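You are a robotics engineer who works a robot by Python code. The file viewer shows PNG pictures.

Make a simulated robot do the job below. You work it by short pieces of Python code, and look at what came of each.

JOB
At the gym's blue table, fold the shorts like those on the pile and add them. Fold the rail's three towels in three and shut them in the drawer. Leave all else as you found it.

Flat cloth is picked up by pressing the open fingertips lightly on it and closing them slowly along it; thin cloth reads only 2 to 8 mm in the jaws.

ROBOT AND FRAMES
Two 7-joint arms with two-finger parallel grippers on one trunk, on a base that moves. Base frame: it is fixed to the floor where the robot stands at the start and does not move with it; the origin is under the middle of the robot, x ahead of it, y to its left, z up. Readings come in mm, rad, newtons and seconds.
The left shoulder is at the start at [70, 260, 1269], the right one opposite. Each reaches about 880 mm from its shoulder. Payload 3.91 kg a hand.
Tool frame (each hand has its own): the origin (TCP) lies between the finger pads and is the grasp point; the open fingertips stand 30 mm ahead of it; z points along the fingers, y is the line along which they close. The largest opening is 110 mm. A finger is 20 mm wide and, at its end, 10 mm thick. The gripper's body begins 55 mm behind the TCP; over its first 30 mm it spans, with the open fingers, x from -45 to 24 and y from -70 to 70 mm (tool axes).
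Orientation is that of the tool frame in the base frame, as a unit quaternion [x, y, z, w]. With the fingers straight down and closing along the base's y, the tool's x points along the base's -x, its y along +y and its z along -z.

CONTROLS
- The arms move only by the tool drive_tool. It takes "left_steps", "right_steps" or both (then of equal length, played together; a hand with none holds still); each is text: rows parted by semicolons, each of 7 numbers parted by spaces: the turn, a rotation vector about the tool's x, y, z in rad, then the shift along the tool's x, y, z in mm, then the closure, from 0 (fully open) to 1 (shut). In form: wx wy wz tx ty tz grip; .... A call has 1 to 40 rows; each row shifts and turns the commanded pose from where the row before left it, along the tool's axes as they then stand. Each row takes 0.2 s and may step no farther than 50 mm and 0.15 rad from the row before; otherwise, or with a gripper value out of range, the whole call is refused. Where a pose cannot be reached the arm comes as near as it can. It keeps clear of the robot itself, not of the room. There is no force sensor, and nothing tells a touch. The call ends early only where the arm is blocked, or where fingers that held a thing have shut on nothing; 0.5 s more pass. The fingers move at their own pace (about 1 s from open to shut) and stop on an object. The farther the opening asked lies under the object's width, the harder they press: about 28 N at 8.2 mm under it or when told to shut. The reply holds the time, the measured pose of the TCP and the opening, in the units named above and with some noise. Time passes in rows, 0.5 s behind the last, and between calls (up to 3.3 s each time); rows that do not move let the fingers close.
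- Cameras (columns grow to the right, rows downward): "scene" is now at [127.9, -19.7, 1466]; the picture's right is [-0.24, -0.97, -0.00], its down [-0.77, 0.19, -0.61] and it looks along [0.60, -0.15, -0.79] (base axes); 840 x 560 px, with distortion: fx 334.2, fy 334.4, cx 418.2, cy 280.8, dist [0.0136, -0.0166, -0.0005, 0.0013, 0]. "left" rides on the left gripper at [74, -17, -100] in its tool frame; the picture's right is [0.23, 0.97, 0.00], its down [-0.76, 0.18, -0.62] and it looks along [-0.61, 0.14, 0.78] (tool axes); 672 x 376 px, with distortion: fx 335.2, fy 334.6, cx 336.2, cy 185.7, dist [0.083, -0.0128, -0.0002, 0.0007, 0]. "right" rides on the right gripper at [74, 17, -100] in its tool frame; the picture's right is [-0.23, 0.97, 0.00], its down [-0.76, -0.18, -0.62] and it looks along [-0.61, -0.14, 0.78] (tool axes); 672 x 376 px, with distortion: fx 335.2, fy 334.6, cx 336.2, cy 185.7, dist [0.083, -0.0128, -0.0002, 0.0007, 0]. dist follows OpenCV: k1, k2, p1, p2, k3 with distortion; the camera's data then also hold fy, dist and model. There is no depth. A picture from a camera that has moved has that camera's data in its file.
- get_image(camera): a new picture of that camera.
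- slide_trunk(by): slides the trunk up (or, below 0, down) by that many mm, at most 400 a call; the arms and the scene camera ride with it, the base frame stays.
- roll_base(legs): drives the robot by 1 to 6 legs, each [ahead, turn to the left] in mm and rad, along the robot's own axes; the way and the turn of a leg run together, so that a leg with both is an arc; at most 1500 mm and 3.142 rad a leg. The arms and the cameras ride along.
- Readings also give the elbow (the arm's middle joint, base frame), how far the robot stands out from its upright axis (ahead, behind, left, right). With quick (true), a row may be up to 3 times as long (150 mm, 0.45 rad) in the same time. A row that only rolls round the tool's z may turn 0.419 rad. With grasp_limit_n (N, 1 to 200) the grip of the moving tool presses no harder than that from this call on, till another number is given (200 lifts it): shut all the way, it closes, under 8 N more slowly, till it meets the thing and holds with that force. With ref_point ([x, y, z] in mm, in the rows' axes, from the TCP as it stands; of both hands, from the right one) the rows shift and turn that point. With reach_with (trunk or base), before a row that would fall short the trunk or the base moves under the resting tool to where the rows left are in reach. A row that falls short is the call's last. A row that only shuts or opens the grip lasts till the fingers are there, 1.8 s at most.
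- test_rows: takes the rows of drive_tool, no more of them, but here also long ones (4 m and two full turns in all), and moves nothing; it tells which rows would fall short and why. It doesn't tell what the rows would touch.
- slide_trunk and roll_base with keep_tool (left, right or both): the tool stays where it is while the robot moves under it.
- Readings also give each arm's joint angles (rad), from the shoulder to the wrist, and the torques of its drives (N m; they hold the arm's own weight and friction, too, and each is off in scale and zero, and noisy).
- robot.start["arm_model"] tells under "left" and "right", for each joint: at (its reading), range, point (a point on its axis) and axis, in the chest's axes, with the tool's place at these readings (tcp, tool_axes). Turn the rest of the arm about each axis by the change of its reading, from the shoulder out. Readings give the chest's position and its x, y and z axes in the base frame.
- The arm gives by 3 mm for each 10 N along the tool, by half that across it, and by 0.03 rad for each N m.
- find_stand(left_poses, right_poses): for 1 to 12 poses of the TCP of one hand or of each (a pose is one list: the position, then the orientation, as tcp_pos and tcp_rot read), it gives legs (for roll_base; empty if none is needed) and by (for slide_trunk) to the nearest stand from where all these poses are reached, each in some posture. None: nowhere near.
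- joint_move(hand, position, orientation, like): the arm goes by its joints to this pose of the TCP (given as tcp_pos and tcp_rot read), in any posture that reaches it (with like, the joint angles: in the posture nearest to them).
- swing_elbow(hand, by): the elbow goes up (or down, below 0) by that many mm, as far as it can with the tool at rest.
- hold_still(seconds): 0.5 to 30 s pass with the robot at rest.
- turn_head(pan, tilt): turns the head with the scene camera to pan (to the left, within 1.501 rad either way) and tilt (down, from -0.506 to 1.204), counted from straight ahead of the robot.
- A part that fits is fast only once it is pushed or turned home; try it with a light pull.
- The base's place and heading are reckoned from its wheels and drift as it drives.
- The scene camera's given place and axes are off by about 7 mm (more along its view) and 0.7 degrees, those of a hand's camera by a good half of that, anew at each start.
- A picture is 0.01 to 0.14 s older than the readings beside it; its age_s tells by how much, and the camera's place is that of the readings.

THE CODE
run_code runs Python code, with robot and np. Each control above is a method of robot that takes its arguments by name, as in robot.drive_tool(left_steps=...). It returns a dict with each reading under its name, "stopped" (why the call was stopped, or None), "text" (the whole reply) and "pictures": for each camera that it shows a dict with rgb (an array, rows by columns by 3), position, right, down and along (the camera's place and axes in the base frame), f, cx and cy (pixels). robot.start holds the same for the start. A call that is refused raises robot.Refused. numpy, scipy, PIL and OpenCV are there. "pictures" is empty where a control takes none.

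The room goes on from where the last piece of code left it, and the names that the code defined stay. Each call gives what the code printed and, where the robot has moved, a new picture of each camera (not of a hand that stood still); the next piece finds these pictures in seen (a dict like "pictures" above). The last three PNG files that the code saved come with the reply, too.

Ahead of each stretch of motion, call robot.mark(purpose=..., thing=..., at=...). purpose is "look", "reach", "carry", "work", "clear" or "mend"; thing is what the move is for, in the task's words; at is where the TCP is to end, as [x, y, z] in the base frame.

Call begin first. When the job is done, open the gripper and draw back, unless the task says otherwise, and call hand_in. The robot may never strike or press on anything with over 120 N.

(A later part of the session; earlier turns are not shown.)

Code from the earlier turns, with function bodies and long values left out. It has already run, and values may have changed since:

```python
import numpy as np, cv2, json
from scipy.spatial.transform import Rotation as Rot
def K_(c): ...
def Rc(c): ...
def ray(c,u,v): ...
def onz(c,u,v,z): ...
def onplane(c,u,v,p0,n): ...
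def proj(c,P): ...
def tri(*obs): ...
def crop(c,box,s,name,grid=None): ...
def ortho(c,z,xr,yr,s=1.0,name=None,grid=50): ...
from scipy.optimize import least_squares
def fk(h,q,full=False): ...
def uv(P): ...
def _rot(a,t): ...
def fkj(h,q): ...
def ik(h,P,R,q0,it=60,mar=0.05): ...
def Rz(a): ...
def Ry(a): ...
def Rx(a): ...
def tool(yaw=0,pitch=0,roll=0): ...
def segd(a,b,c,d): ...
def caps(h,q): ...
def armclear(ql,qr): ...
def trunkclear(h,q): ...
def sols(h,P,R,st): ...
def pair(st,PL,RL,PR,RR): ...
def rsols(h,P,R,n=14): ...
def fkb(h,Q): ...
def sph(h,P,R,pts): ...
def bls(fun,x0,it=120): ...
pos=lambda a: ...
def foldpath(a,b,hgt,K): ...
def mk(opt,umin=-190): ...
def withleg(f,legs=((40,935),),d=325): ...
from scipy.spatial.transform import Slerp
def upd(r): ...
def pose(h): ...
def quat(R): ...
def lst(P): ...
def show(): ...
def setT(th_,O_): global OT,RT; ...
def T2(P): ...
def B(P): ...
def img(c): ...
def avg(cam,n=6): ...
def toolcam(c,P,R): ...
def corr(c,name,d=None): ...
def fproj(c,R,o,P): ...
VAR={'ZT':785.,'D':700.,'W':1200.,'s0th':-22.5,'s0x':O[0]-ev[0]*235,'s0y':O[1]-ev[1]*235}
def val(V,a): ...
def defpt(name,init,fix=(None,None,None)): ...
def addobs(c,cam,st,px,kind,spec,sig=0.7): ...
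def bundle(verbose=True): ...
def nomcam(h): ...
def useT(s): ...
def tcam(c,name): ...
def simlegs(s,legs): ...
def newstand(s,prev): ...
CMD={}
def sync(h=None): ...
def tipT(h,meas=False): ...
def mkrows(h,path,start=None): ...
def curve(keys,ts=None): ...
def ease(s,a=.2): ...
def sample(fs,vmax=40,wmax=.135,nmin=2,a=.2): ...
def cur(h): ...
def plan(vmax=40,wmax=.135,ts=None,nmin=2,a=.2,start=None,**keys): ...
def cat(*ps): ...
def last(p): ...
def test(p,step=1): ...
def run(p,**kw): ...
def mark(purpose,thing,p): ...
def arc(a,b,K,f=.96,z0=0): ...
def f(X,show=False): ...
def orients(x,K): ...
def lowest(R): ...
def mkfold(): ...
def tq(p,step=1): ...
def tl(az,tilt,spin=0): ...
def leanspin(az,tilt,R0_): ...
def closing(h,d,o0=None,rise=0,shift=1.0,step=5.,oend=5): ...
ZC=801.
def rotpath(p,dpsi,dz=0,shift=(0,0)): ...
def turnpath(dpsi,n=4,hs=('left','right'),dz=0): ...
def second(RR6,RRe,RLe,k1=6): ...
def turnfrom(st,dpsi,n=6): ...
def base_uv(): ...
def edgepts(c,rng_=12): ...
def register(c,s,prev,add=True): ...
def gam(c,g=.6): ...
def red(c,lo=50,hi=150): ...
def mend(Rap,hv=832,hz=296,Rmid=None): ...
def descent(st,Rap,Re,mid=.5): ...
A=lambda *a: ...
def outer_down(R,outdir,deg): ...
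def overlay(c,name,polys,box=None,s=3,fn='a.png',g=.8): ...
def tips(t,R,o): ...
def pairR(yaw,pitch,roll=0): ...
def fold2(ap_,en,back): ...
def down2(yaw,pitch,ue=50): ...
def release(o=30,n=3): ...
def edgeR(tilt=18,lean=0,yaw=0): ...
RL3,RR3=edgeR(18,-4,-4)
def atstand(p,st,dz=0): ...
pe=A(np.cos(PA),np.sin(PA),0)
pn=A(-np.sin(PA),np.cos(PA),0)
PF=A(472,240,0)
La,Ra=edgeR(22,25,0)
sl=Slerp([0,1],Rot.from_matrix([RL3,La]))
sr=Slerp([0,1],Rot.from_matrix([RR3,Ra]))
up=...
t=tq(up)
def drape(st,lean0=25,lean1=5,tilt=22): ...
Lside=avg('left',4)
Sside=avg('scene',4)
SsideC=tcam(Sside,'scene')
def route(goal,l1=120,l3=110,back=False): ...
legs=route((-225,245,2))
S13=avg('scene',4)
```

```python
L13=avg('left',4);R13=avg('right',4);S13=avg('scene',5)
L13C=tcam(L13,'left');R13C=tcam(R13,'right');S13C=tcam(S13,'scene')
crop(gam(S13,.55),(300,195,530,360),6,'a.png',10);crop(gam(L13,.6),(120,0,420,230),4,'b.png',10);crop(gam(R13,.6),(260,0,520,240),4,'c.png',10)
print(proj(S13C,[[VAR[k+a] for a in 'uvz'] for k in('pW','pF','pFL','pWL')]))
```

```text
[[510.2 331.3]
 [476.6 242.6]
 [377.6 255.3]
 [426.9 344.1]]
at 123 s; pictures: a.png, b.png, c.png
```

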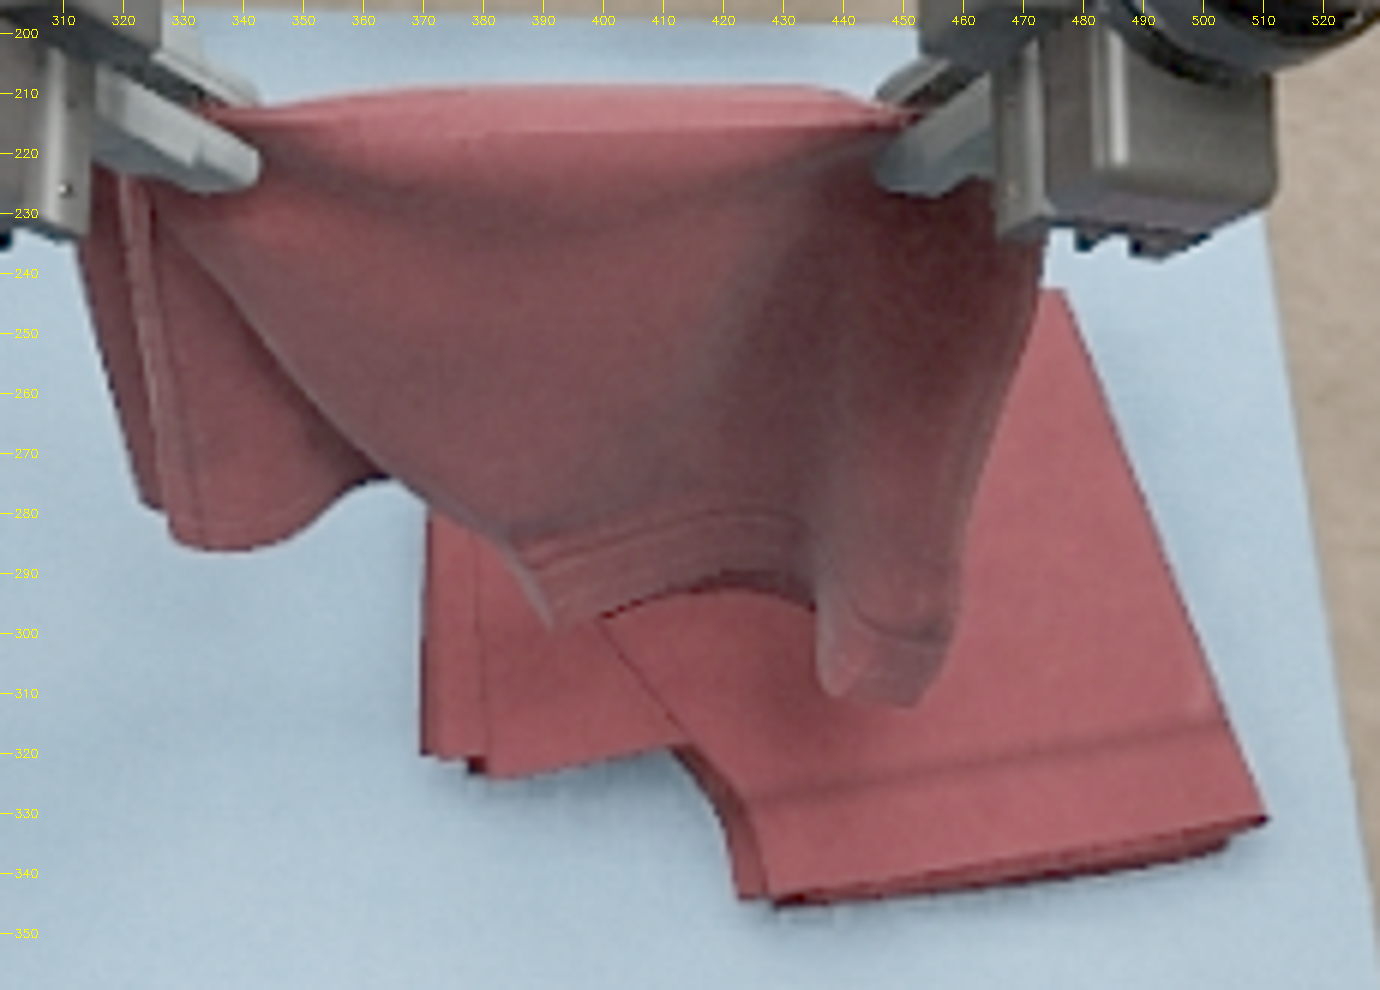

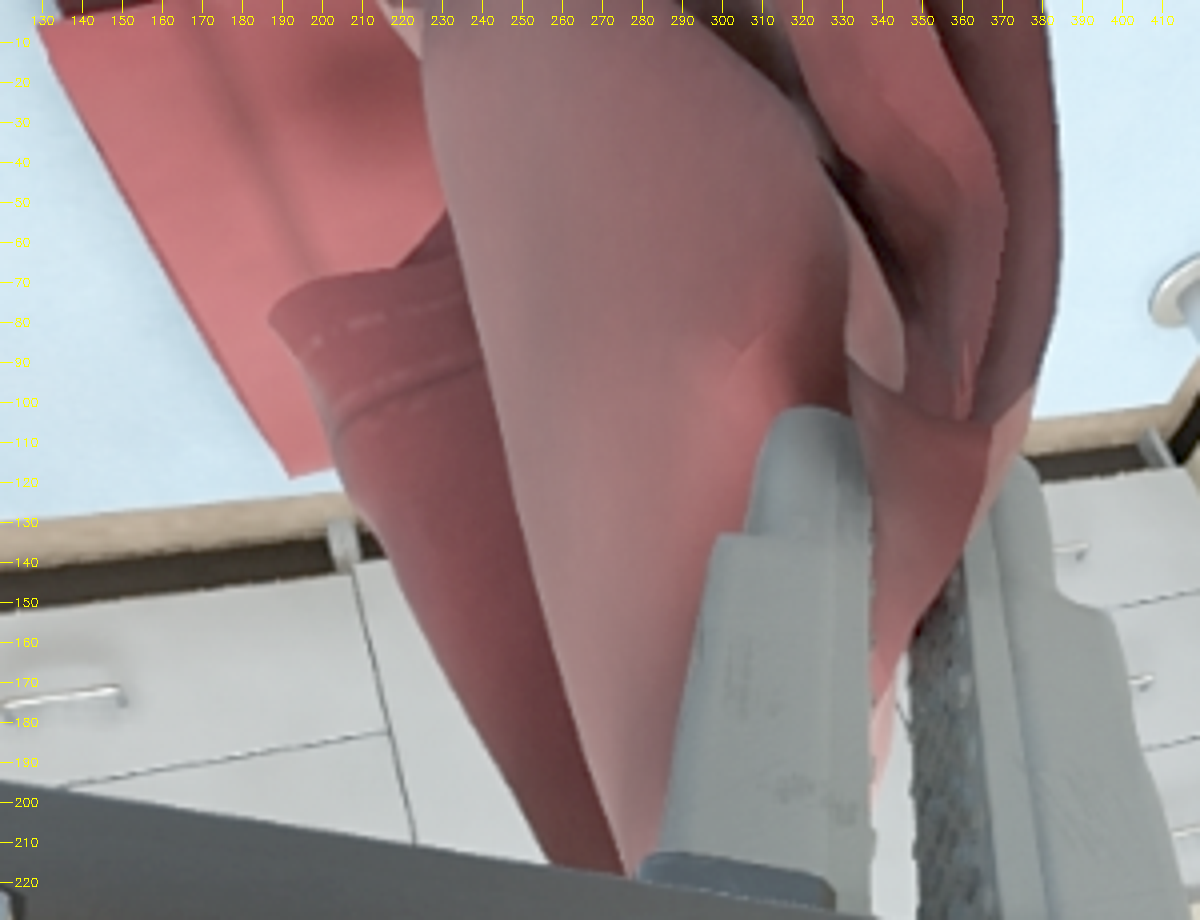

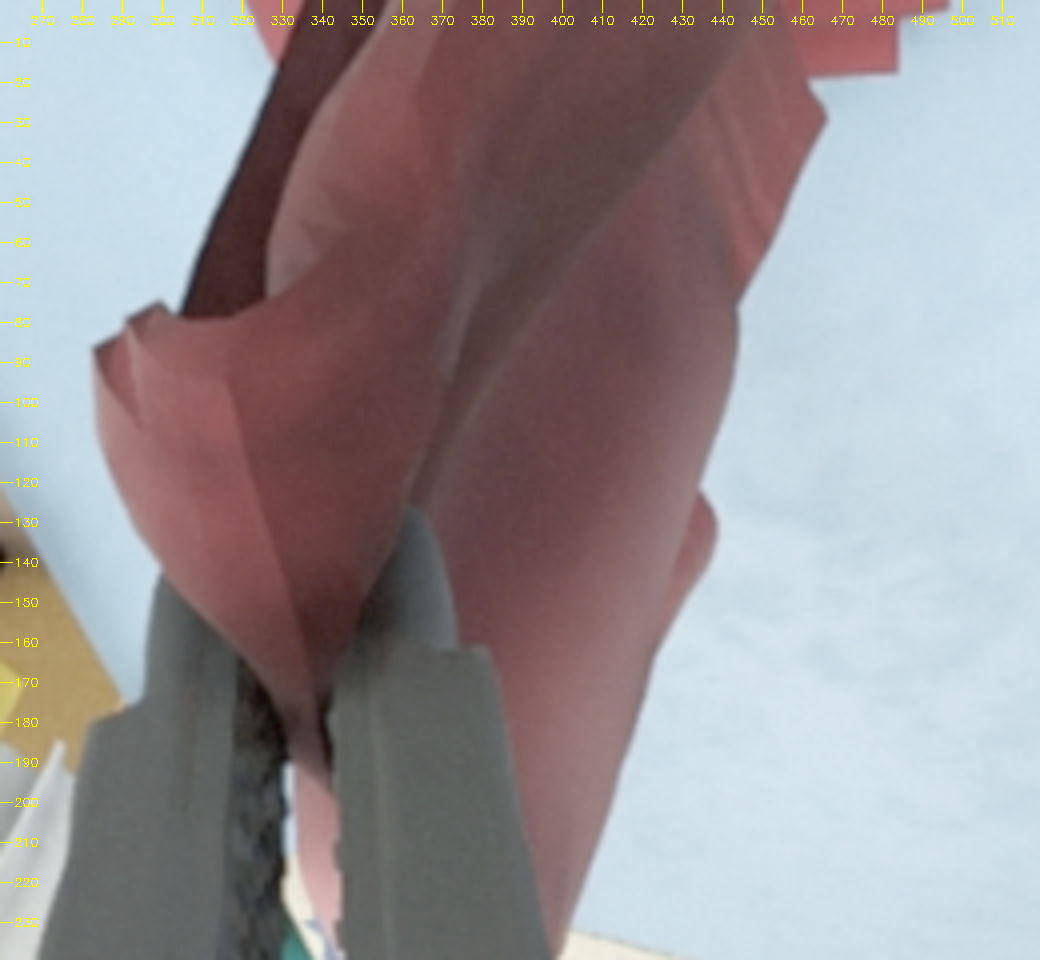

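```python
print(tri((S13C,392,300),(R13C,466,28)),tri((S13C,447,312),(L13C,187,78)),tri((S13C,337,286),(R13C,439,132)))
print(tri((S13C,511,331),(L13C,191.5,119)),tri((S13C,381,324),(R13C,484,17.5)))
ZP=829
def lay(l0=22,l1=2,tilt=22):
    ss=[-262,-205,-140,-85,-42];hh=[232,205,150,90,34];fr=np.array([0,.22,.5,.76,1])
    kl=[];kr=[]
    for s_,h_,f_ in zip(ss,hh,fr):
        a,b=edgeR(tilt,l0+(l1-l0)*f_,11)
        kl.append((PF+pe*s_+pn*94+A(0,0,ZP+h_),a,0));kr.append((PF+pe*s_-pn*94+A(0,0,ZP+h_),b,0))
    a,b=edgeR(tilt,l0,11)
    p1=plan(left=[(kl[0][0]+A(0,0,22),a,0)],right=[(kr[0][0]+A(0,0,22),b,0)],vmax=22,a=.35)
    p2=plan(start=last(p1),ts=np.r_[0,fr+.09],left=kl,right=kr,vmax=24)
    return p1,p2
for l1 in(-4,2,8):
    p1,p2=lay(22,l1);print(l1,len(p1['left']),len(p2['left']),tq(cat(p1,p2)))
```

```text
(array([266.1, 315.3, 897.9]), [1.5, 1.5]) (array([242.5, 195.8, 889.9]), [1.7, 1.7]) (array([271.9, 428.1, 935.7]), [0.3, 0.3])
(array([240.1,  42.2, 819.8]), [0.7, 0.7]) (array([248.5, 347.4, 830.6]), [9.5, 9.5])
-4 11 21 right hand would fall short: row 31 (row 31: joint 3 at its end (1 is at the shoulder); short by 9.0 mm and 0.017 rad; the last pose is in reach with  /32
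2 11 21 ok /32
8 11 21 ok /32
at 123 s; pictures: scene
```

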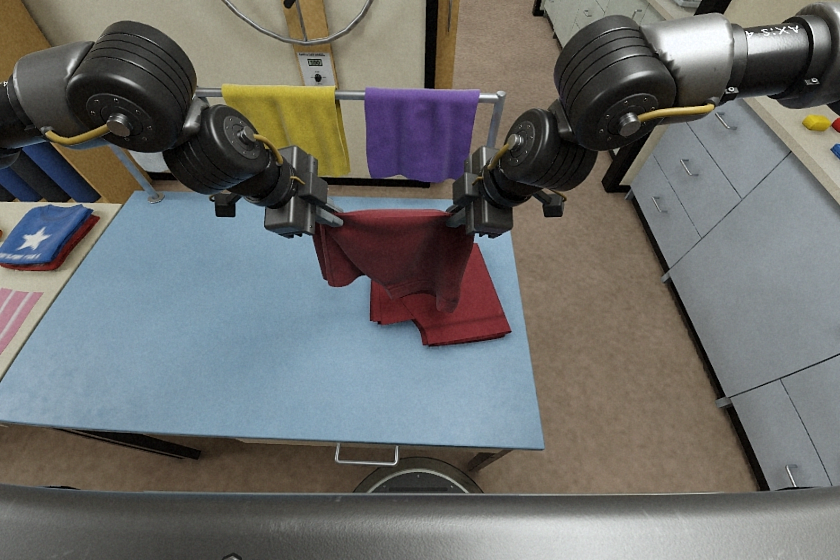

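```python
ZP=827;l0,l1,tilt=22,2,22
def pk(s_,h_,f_):
    a,b=edgeR(tilt,l0+(l1-l0)*f_,11);return (PF+pe*s_+pn*94+A(0,0,ZP+h_),a,0),(PF+pe*s_-pn*94+A(0,0,ZP+h_),b,0)
k=[pk(-252,240,0),pk(-232,208,.1),pk(-165,140,.42),pk(-95,78,.76),pk(-42,36,1)]
p1=plan(left=[k[0][0]],right=[k[0][1]],vmax=22,a=.35)
p2=plan(start=last(p1),ts=[0,.3,1],left=[x[0] for x in k[1:3]],right=[x[1] for x in k[1:3]],vmax=22)
p3=plan(start=last(p2),ts=[0,.57,1],left=[x[0] for x in k[3:]],right=[x[1] for x in k[3:]],vmax=22)
t=tq(cat(p1,p2,p3));print(t)
if t.startswith('ok'):
    mark('carry','shorts',p3);run(cat(p1,p2))
    S14=avg('scene',4);crop(gam(S14,.6),(330,215,540,365),6,'a.png',10)
```

```text
ok /30
left tip [290.5 298.1 967. ] err [-0.5  0.5  0. ] rot err 0.003 open 7.3 q [1.48, 0.37, -1.81, 1.85, -0.93, -0.39, 1.47] elbow [ 184.   621.9 1296. ]
right tip [330.4 114.  967.3] err [0.2 0.2 0.3] rot err 0.003 open 7.6 q [1.55, 0.6, -1.93, 1.73, -0.76, -0.04, 0.89] elbow [ 178.6 -197.4 1320. ]
rows 20 t 126.8 chest z 1337.9
at 128 s; pictures: scene, right, left, a.png
```

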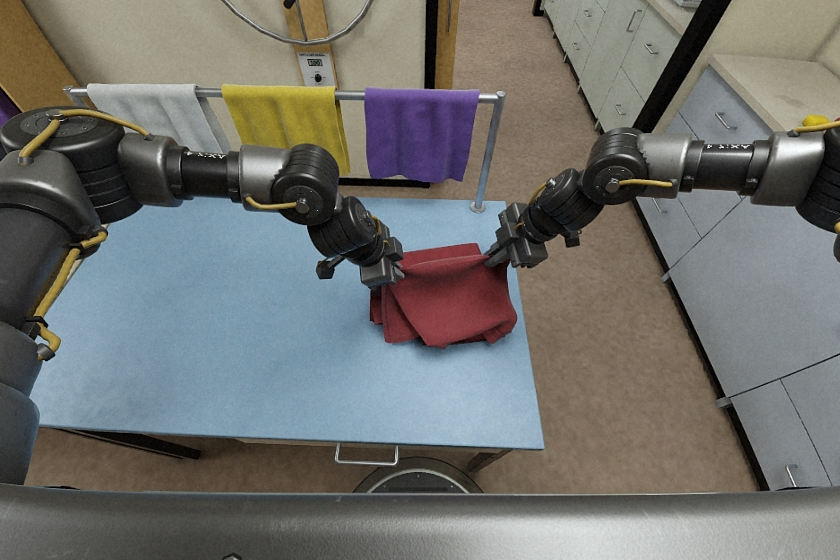

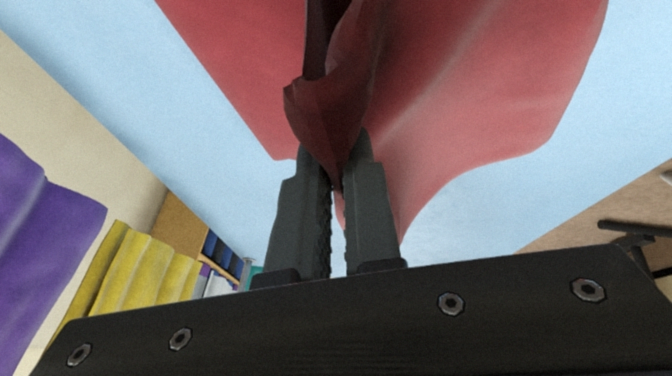

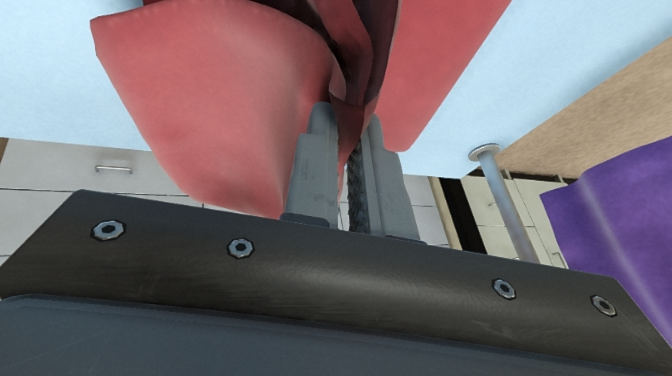

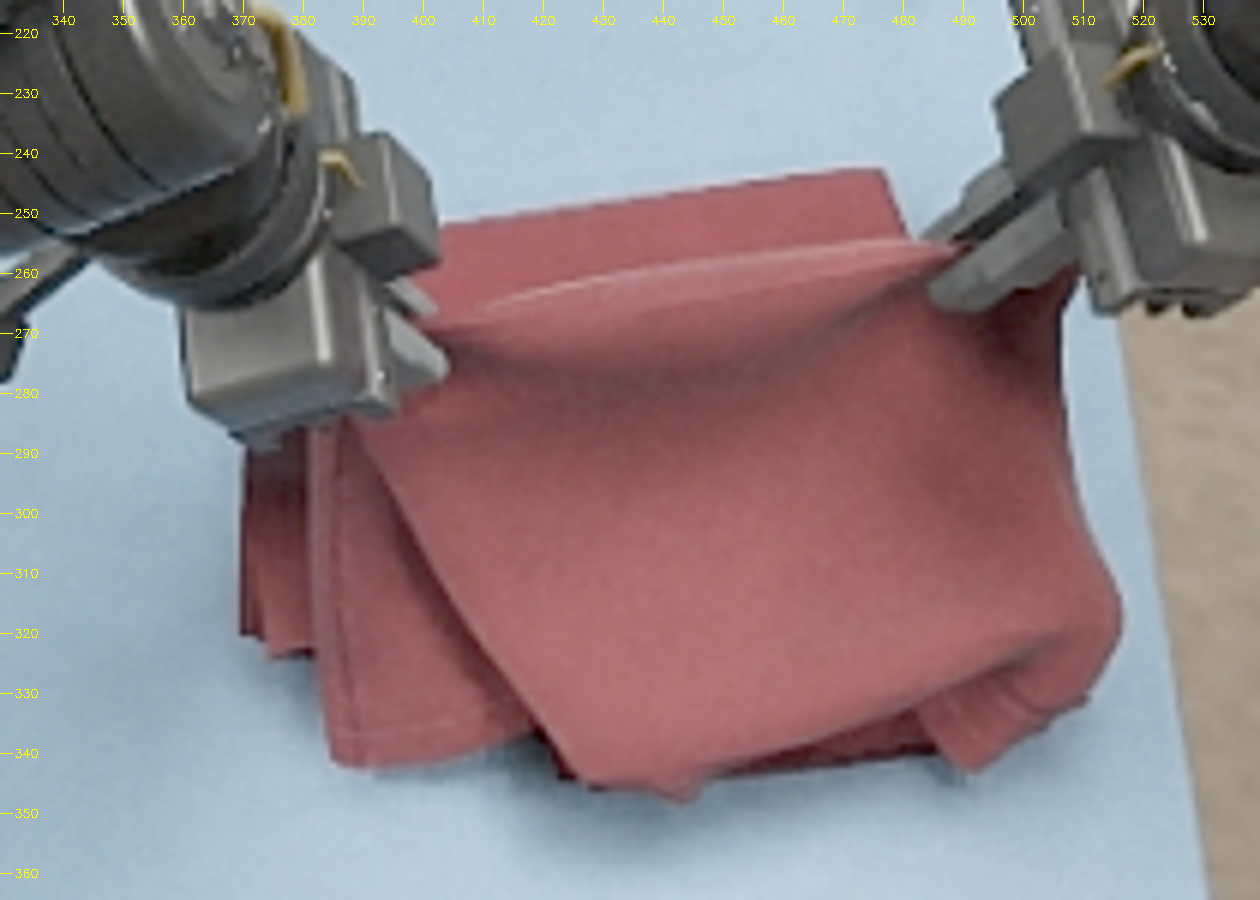

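```python
k1=pk(-112,156,.5);p=plan(left=[k1[0]],right=[k1[1]],vmax=18,a=.3);t=tq(p);print(t)
if t.startswith('ok'):
    mark('mend','shorts',p);run(p)
    S14=avg('scene',4);crop(gam(S14,.6),(330,200,540,365),6,'a.png',10)
```

```text
ok /5
left tip [342.1 309.3 983.1] err [-0.8  0.7  0.1] rot err 0.002 open 7.3 q [1.52, 0.36, -1.81, 1.66, -0.9, -0.21, 1.36] elbow [ 186.9  619.8 1314. ]
right tip [381.3 125.4 983. ] err [-0.7  0.6 -0. ] rot err 0.006 open 7.6 q [1.59, 0.49, -1.93, 1.5, -0.79, 0.13, 0.85] elbow [ 196.5 -160.5 1333. ]
rows 5 t 129.0 chest z 1338.2
at 130 s; pictures: scene, right, left, a.png
```

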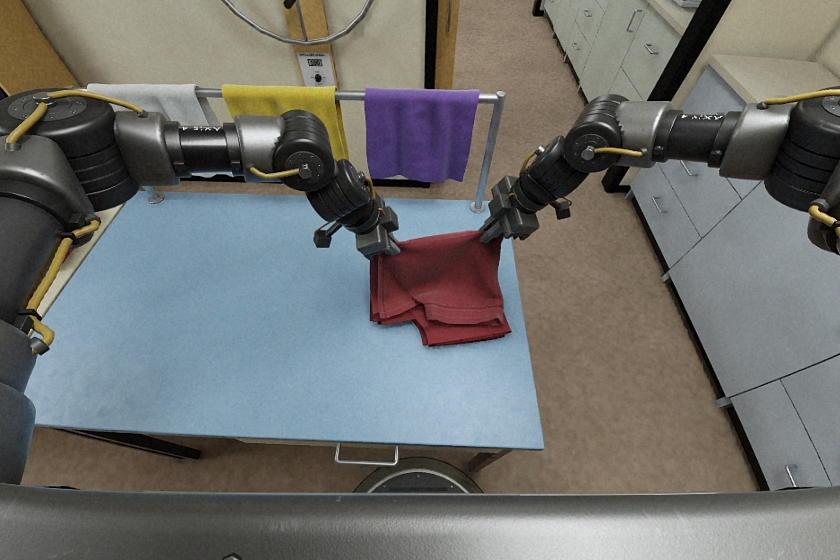

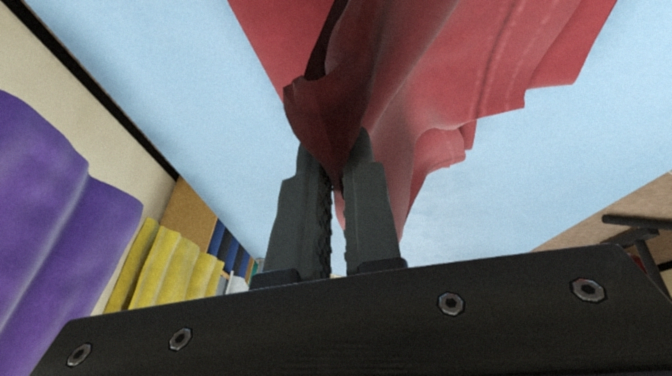

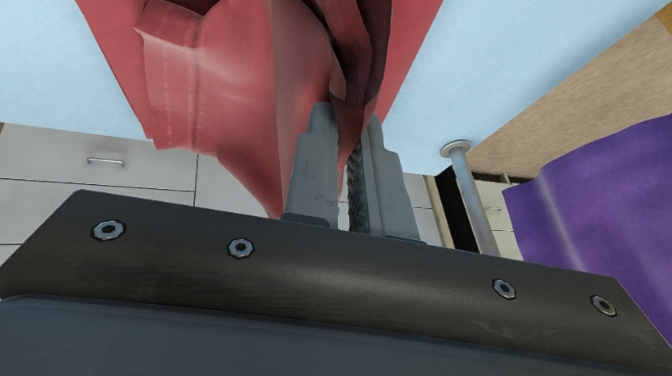

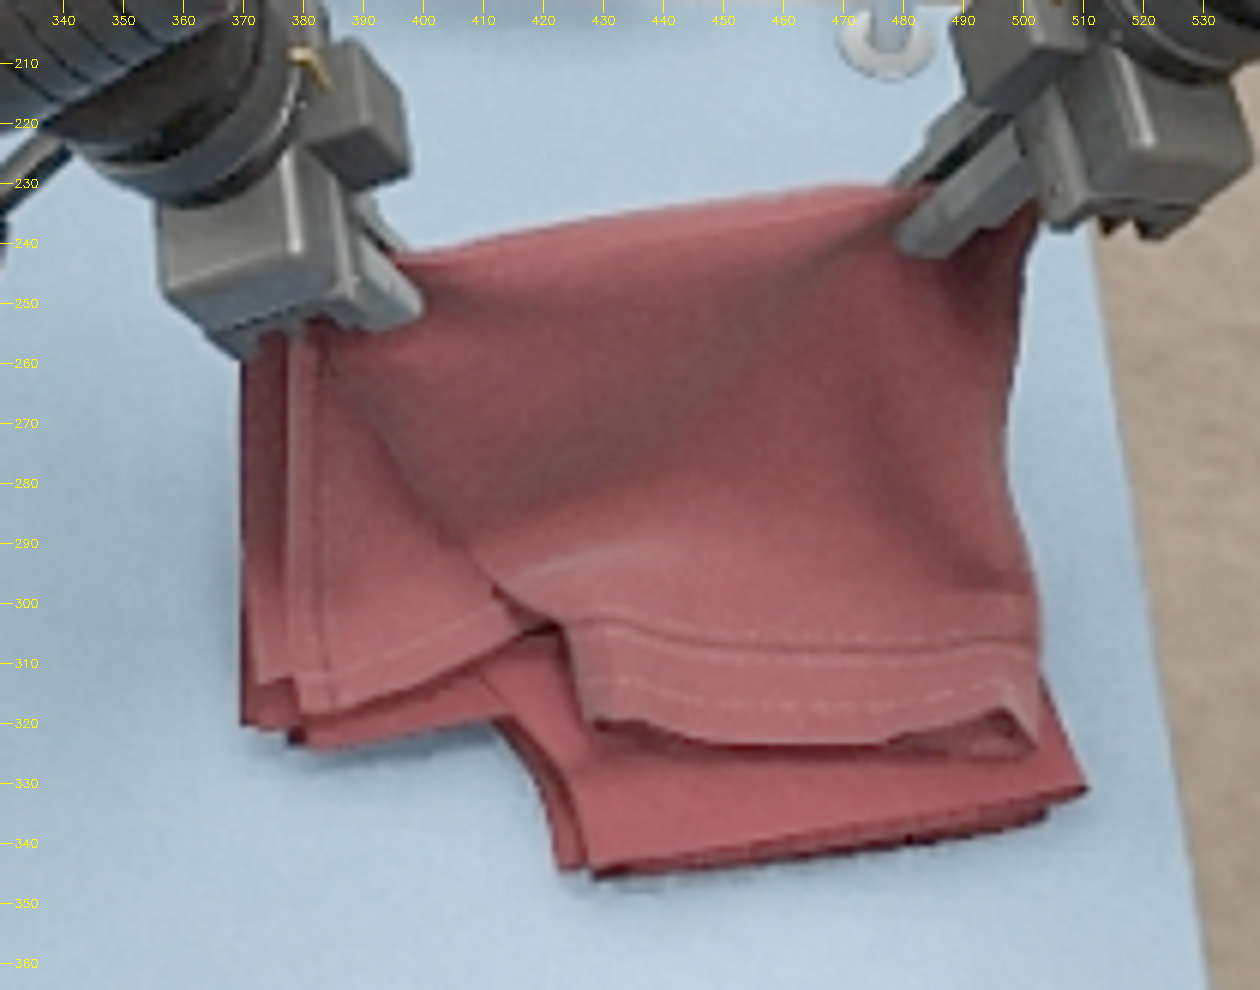

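```python
L14=avg('left',3);R14=avg('right',3);S14C=tcam(S14,'scene');L14C=tcam(L14,'left');R14C=tcam(R14,'right')
def PS(P): d=np.array(P)-PF;return np.array([d@pe,d@pn,P[2]])
crop(gam(L14,.7),(90,0,300,200),5,'b.png',10);crop(gam(R14,.7),(390,0,630,200),5,'c.png',10)
for n,p,z in(('waistL',(428,320.5),835),('waistM',(465,323.5),838),('waistR',(502,324),832),('hemL',(380,319),830),('hemM',(415,305),835),('pile wL',(427,344),821),('pile wR',(511,331),820),('pile hemL',(381,324),815),('pile hemM',(411,318.5),815)): print(n,PS(onz(S14C,*p,z)))
```

```text
waistL [-217.2   40.   835. ]
waistM [-240.4  -41.1  838. ]
waistR [-253.1 -125.9  832. ]
hemL [-192.1  148.4  830. ]
hemM [-171.8   62.6  835. ]
pile wL [-267.6   51.6  821. ]
pile wR [-268.4 -145.1  820. ]
pile hemL [-197.5  148.   815. ]
pile hemM [-195.1   76.2  815. ]
at 130 s; pictures: b.png, c.png
```

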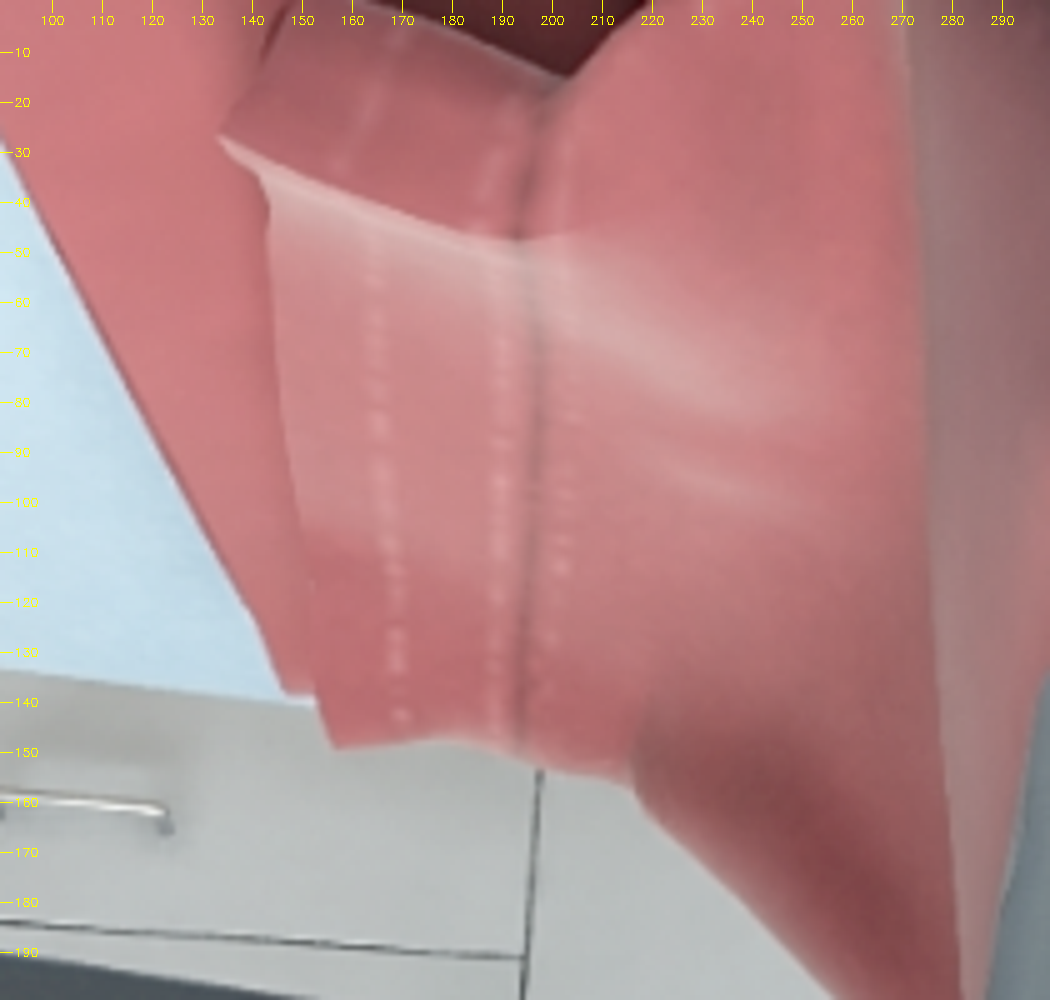

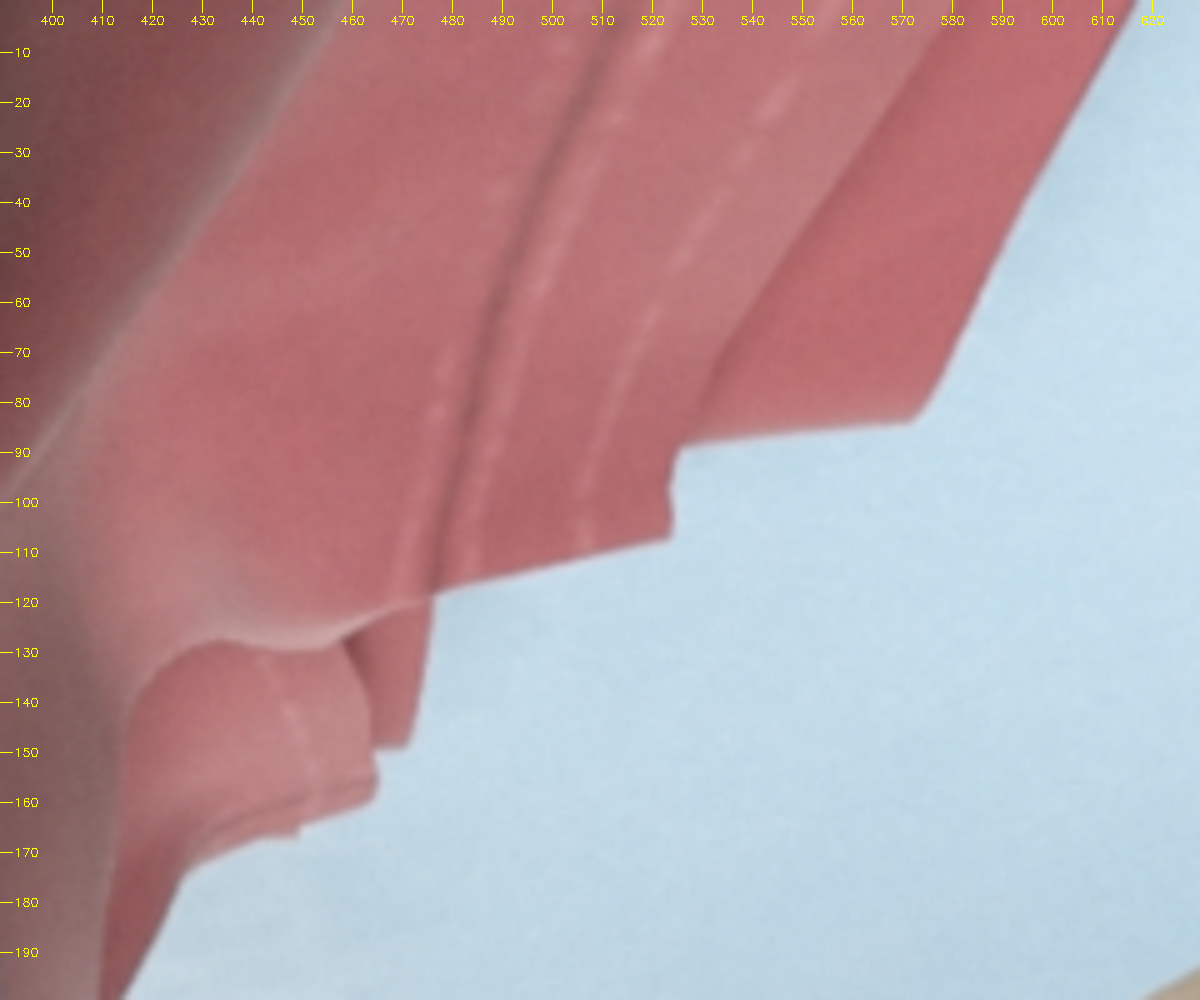

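```python
k=[pk(-165,222,.3),pk(-232,256,.05),pk(-266,248,0)]
p=plan(ts=[0,1,1.9,2.5],left=[x[0] for x in k],right=[x[1] for x in k],vmax=24,a=.3);t=tq(p);print(t)
if t.startswith('ok'):
    mark('mend','shorts',p);run(p);upd(robot.hold_still(seconds=.5))
    S15=avg('scene',4);L15=avg('left',2);R15=avg('right',2);crop(gam(S15,.6),(330,215,560,380),6,'a.png',10)
```

```text
ok /15
left tip [ 191.8  276.3 1075.1] err [-0.5 -0.3  0.1] rot err 0.003 open 7.3 q [1.82, 0.17, -1.86, 2.37, -1.18, -0.54, 2.24] elbow [ 194.9  546.7 1420. ]
right tip [ 231.4   92.8 1075.3] err [0.1 0.  0.3] rot err 0.004 open 7.6 q [1.76, 0.81, -1.87, 2.33, -0.89, -0.26, 1.19] elbow [ 130.2 -263.4 1382. ]
rows 15 t 133.0 chest z 1337.3
at 134 s; pictures: scene, right, left, a.png
```

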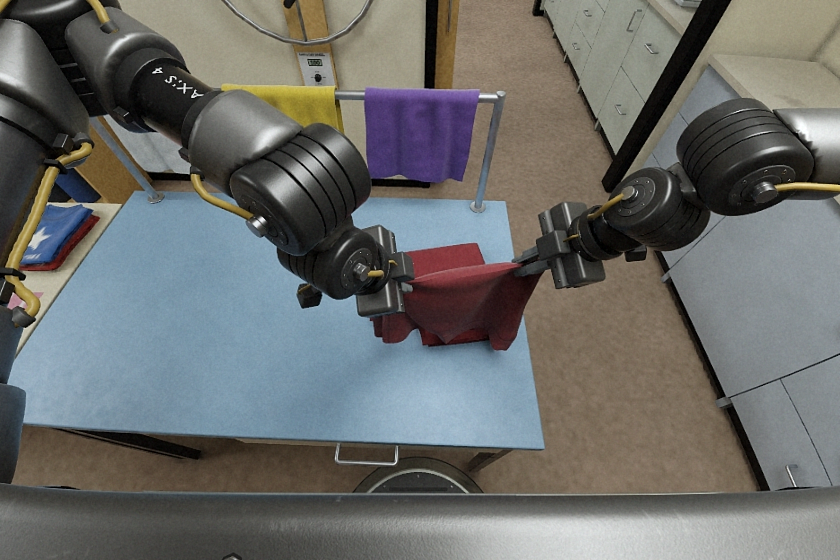

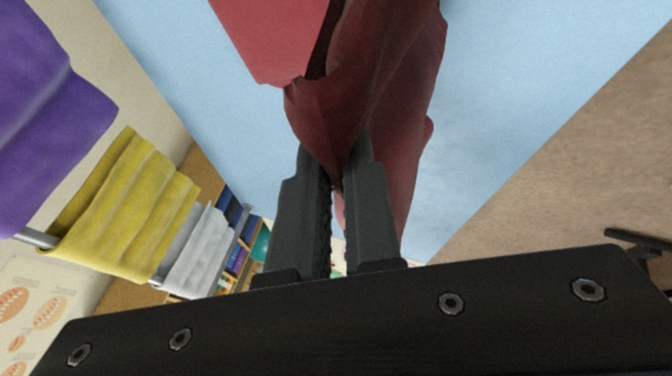

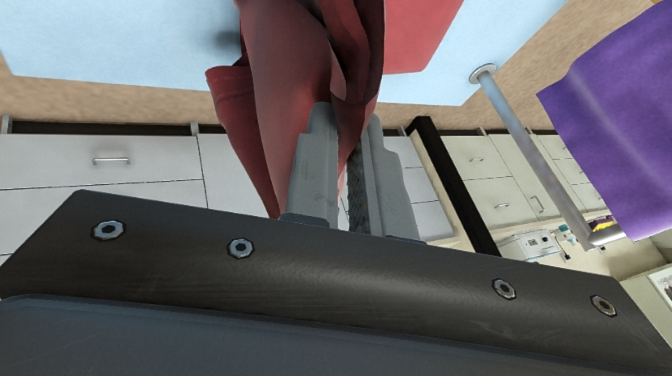

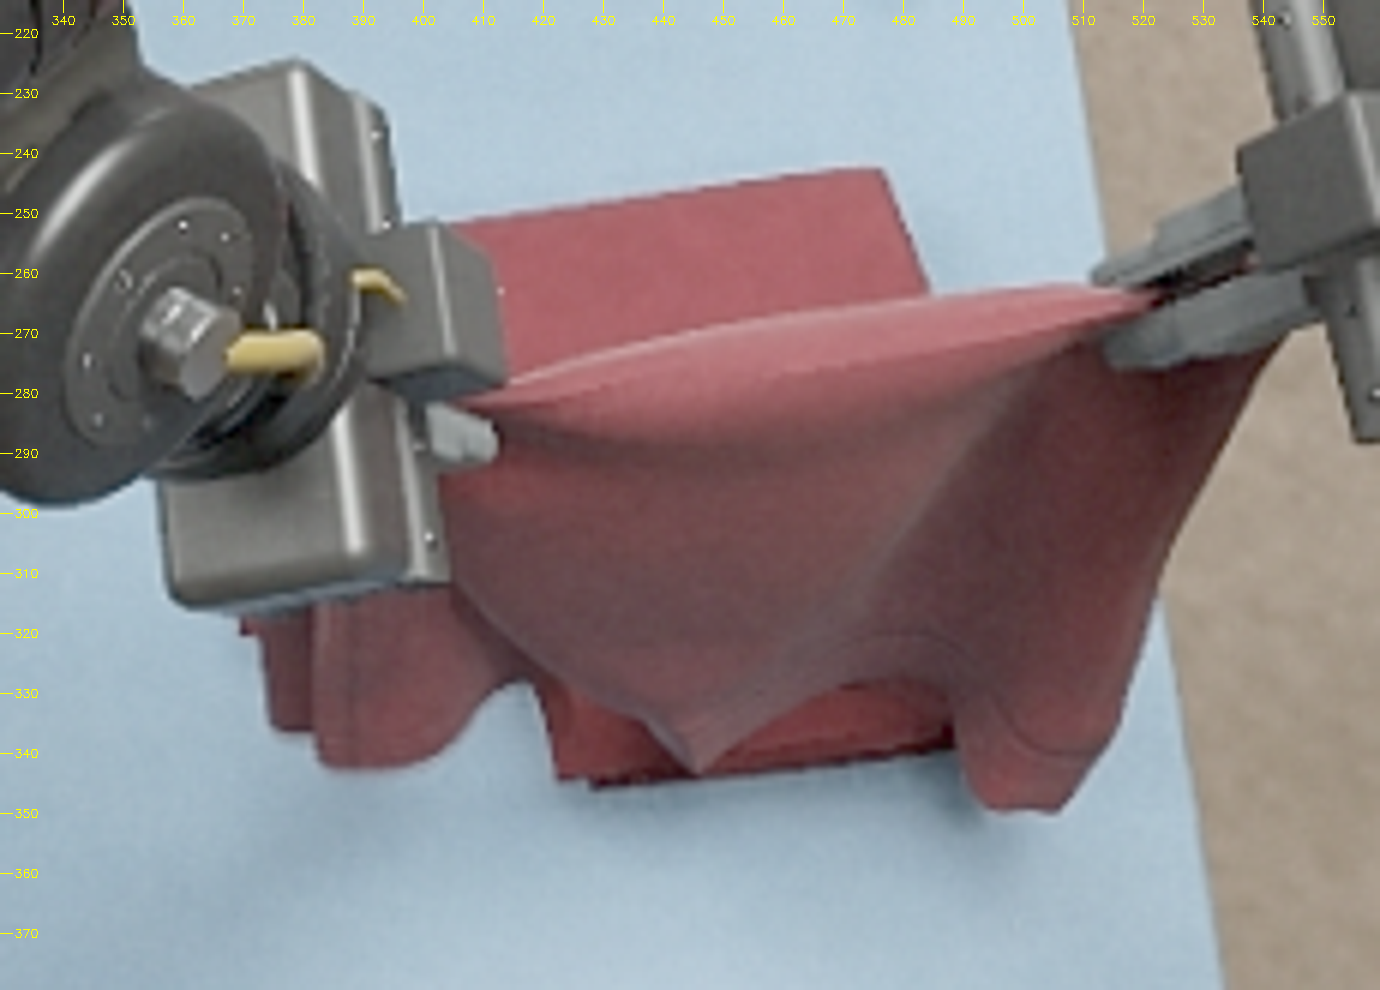

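```python
k=[pk(-294,232,0),pk(-284,212,0),pk(-218,204,.15),pk(-152,146,.45)]
p=plan(ts=[0,.8,1.4,2.8,4.6],left=[x[0] for x in k],right=[x[1] for x in k],vmax=18,a=.15);t=tq(p);print(t)
if t.startswith('ok'):
    mark('carry','shorts',p);run(p)
    S15=avg('scene',4);crop(gam(S15,.6),(330,200,540,365),6,'a.png',10)
```

```text
ok /17
left tip [303.3 300.6 972.9] err [-0.4  0.2 -0.1] rot err 0.004 open 7.3 q [1.55, 0.36, -1.9, 1.82, -0.85, -0.32, 1.48] elbow [ 187.6  617.9 1320. ]
right tip [342.7 116.5 973.4] err [-0.2  0.   0.4] rot err 0.002 open 7.6 q [1.55, 0.58, -1.9, 1.67, -0.8, 0.01, 0.87] elbow [ 182.1 -189.6 1320. ]
rows 17 t 138.0 chest z 1337.1
at 139 s; pictures: scene, right, left, a.png
```

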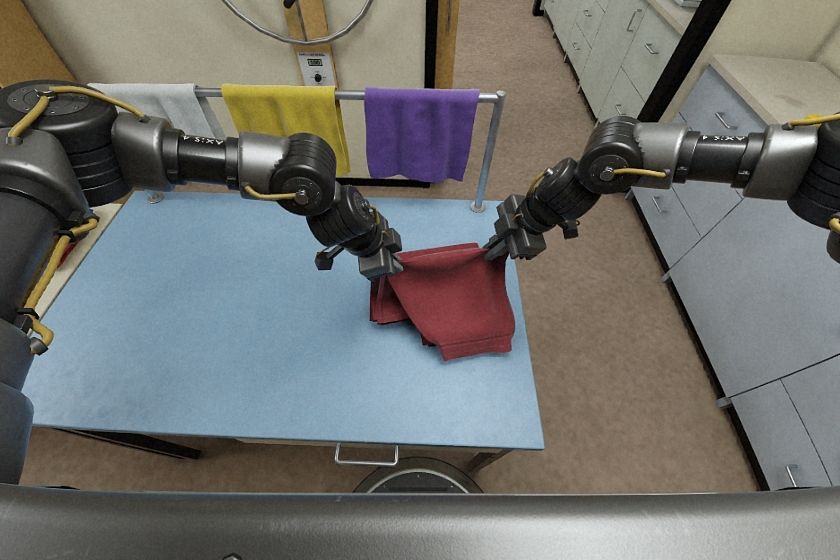

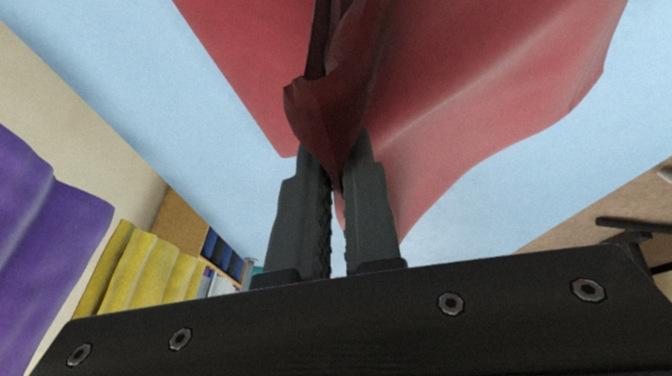

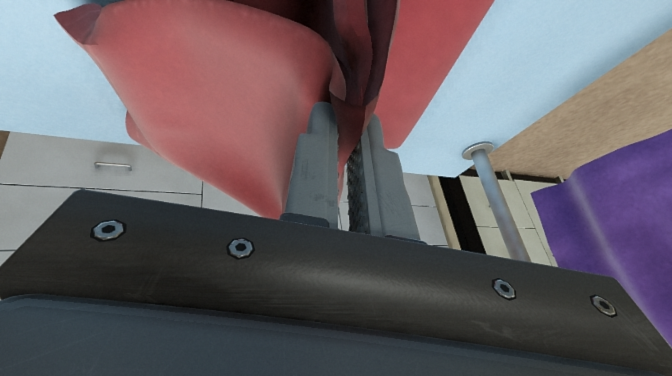

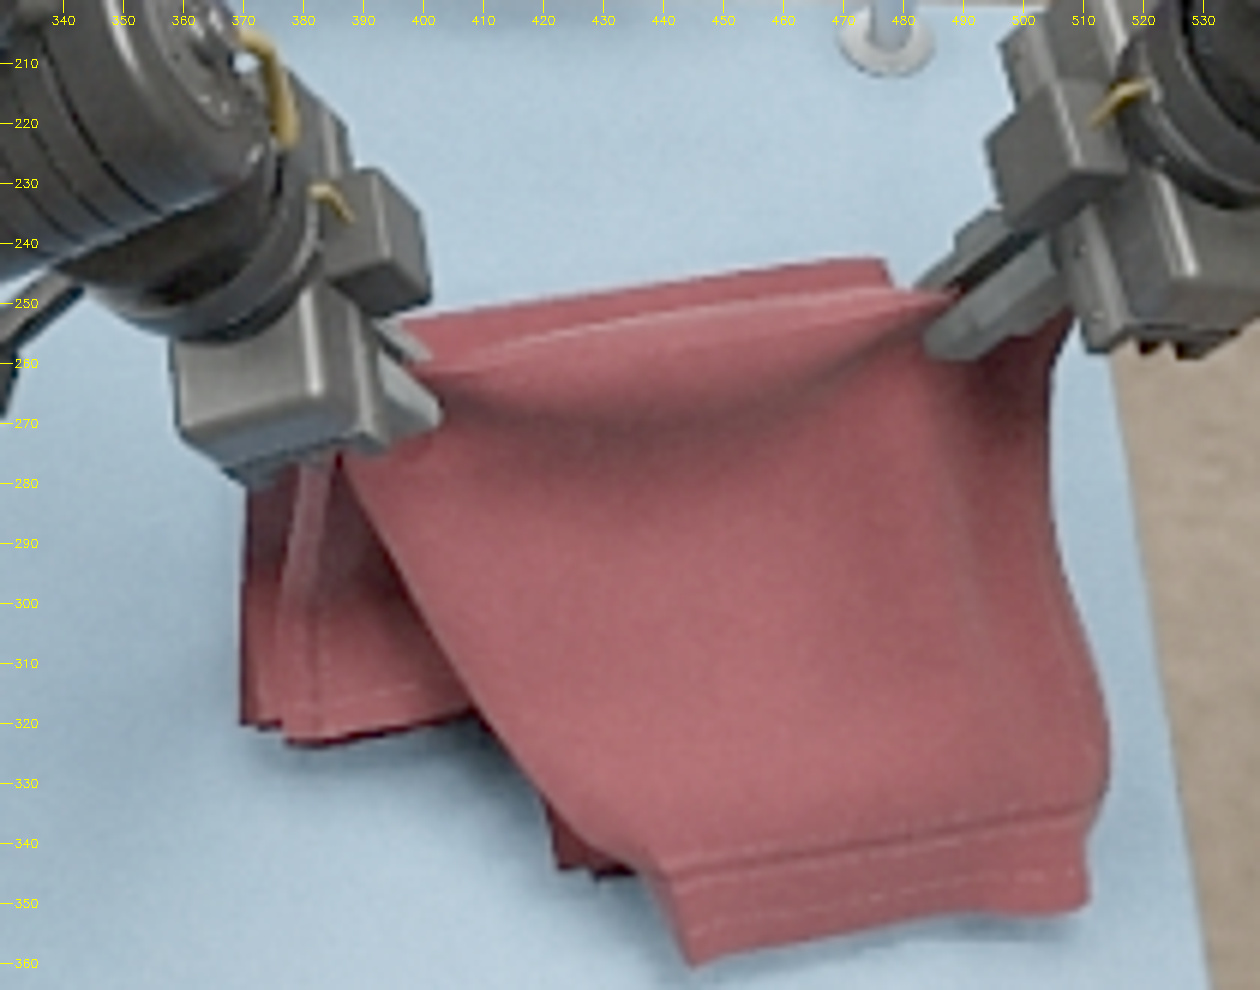

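```python
k=[pk(-88,86,.72),pk(-36,36,.9)]
p=plan(ts=[0,.55,1],left=[x[0] for x in k],right=[x[1] for x in k],vmax=22);t=tq(p);print(t)
if t.startswith('ok'):
    mark('carry','shorts',p);run(p)
    S15=avg('scene',4);crop(gam(S15,.6),(330,200,540,365),6,'a.png',10)
```

```text
ok /10
left tip [416.6 324.4 863.2] err [-0.7 -0.1  0.2] rot err 0.005 open 7.3 q [1.35, 0.15, -1.97, 0.93, -0.73, 0.21, 1.04] elbow [ 192.6  541.5 1243. ]
right tip [455.7 140.2 863.6] err [-0.6 -0.4  0.6] rot err 0.003 open 7.5 q [1.31, -0.02, -2.3, 0.34, -0.67, 0.83, 0.67] elbow [ 202.2   24.1 1219. ]
rows 10 t 141.1 chest z 1336.4
at 141 s; pictures: scene, right, left, a.png
```

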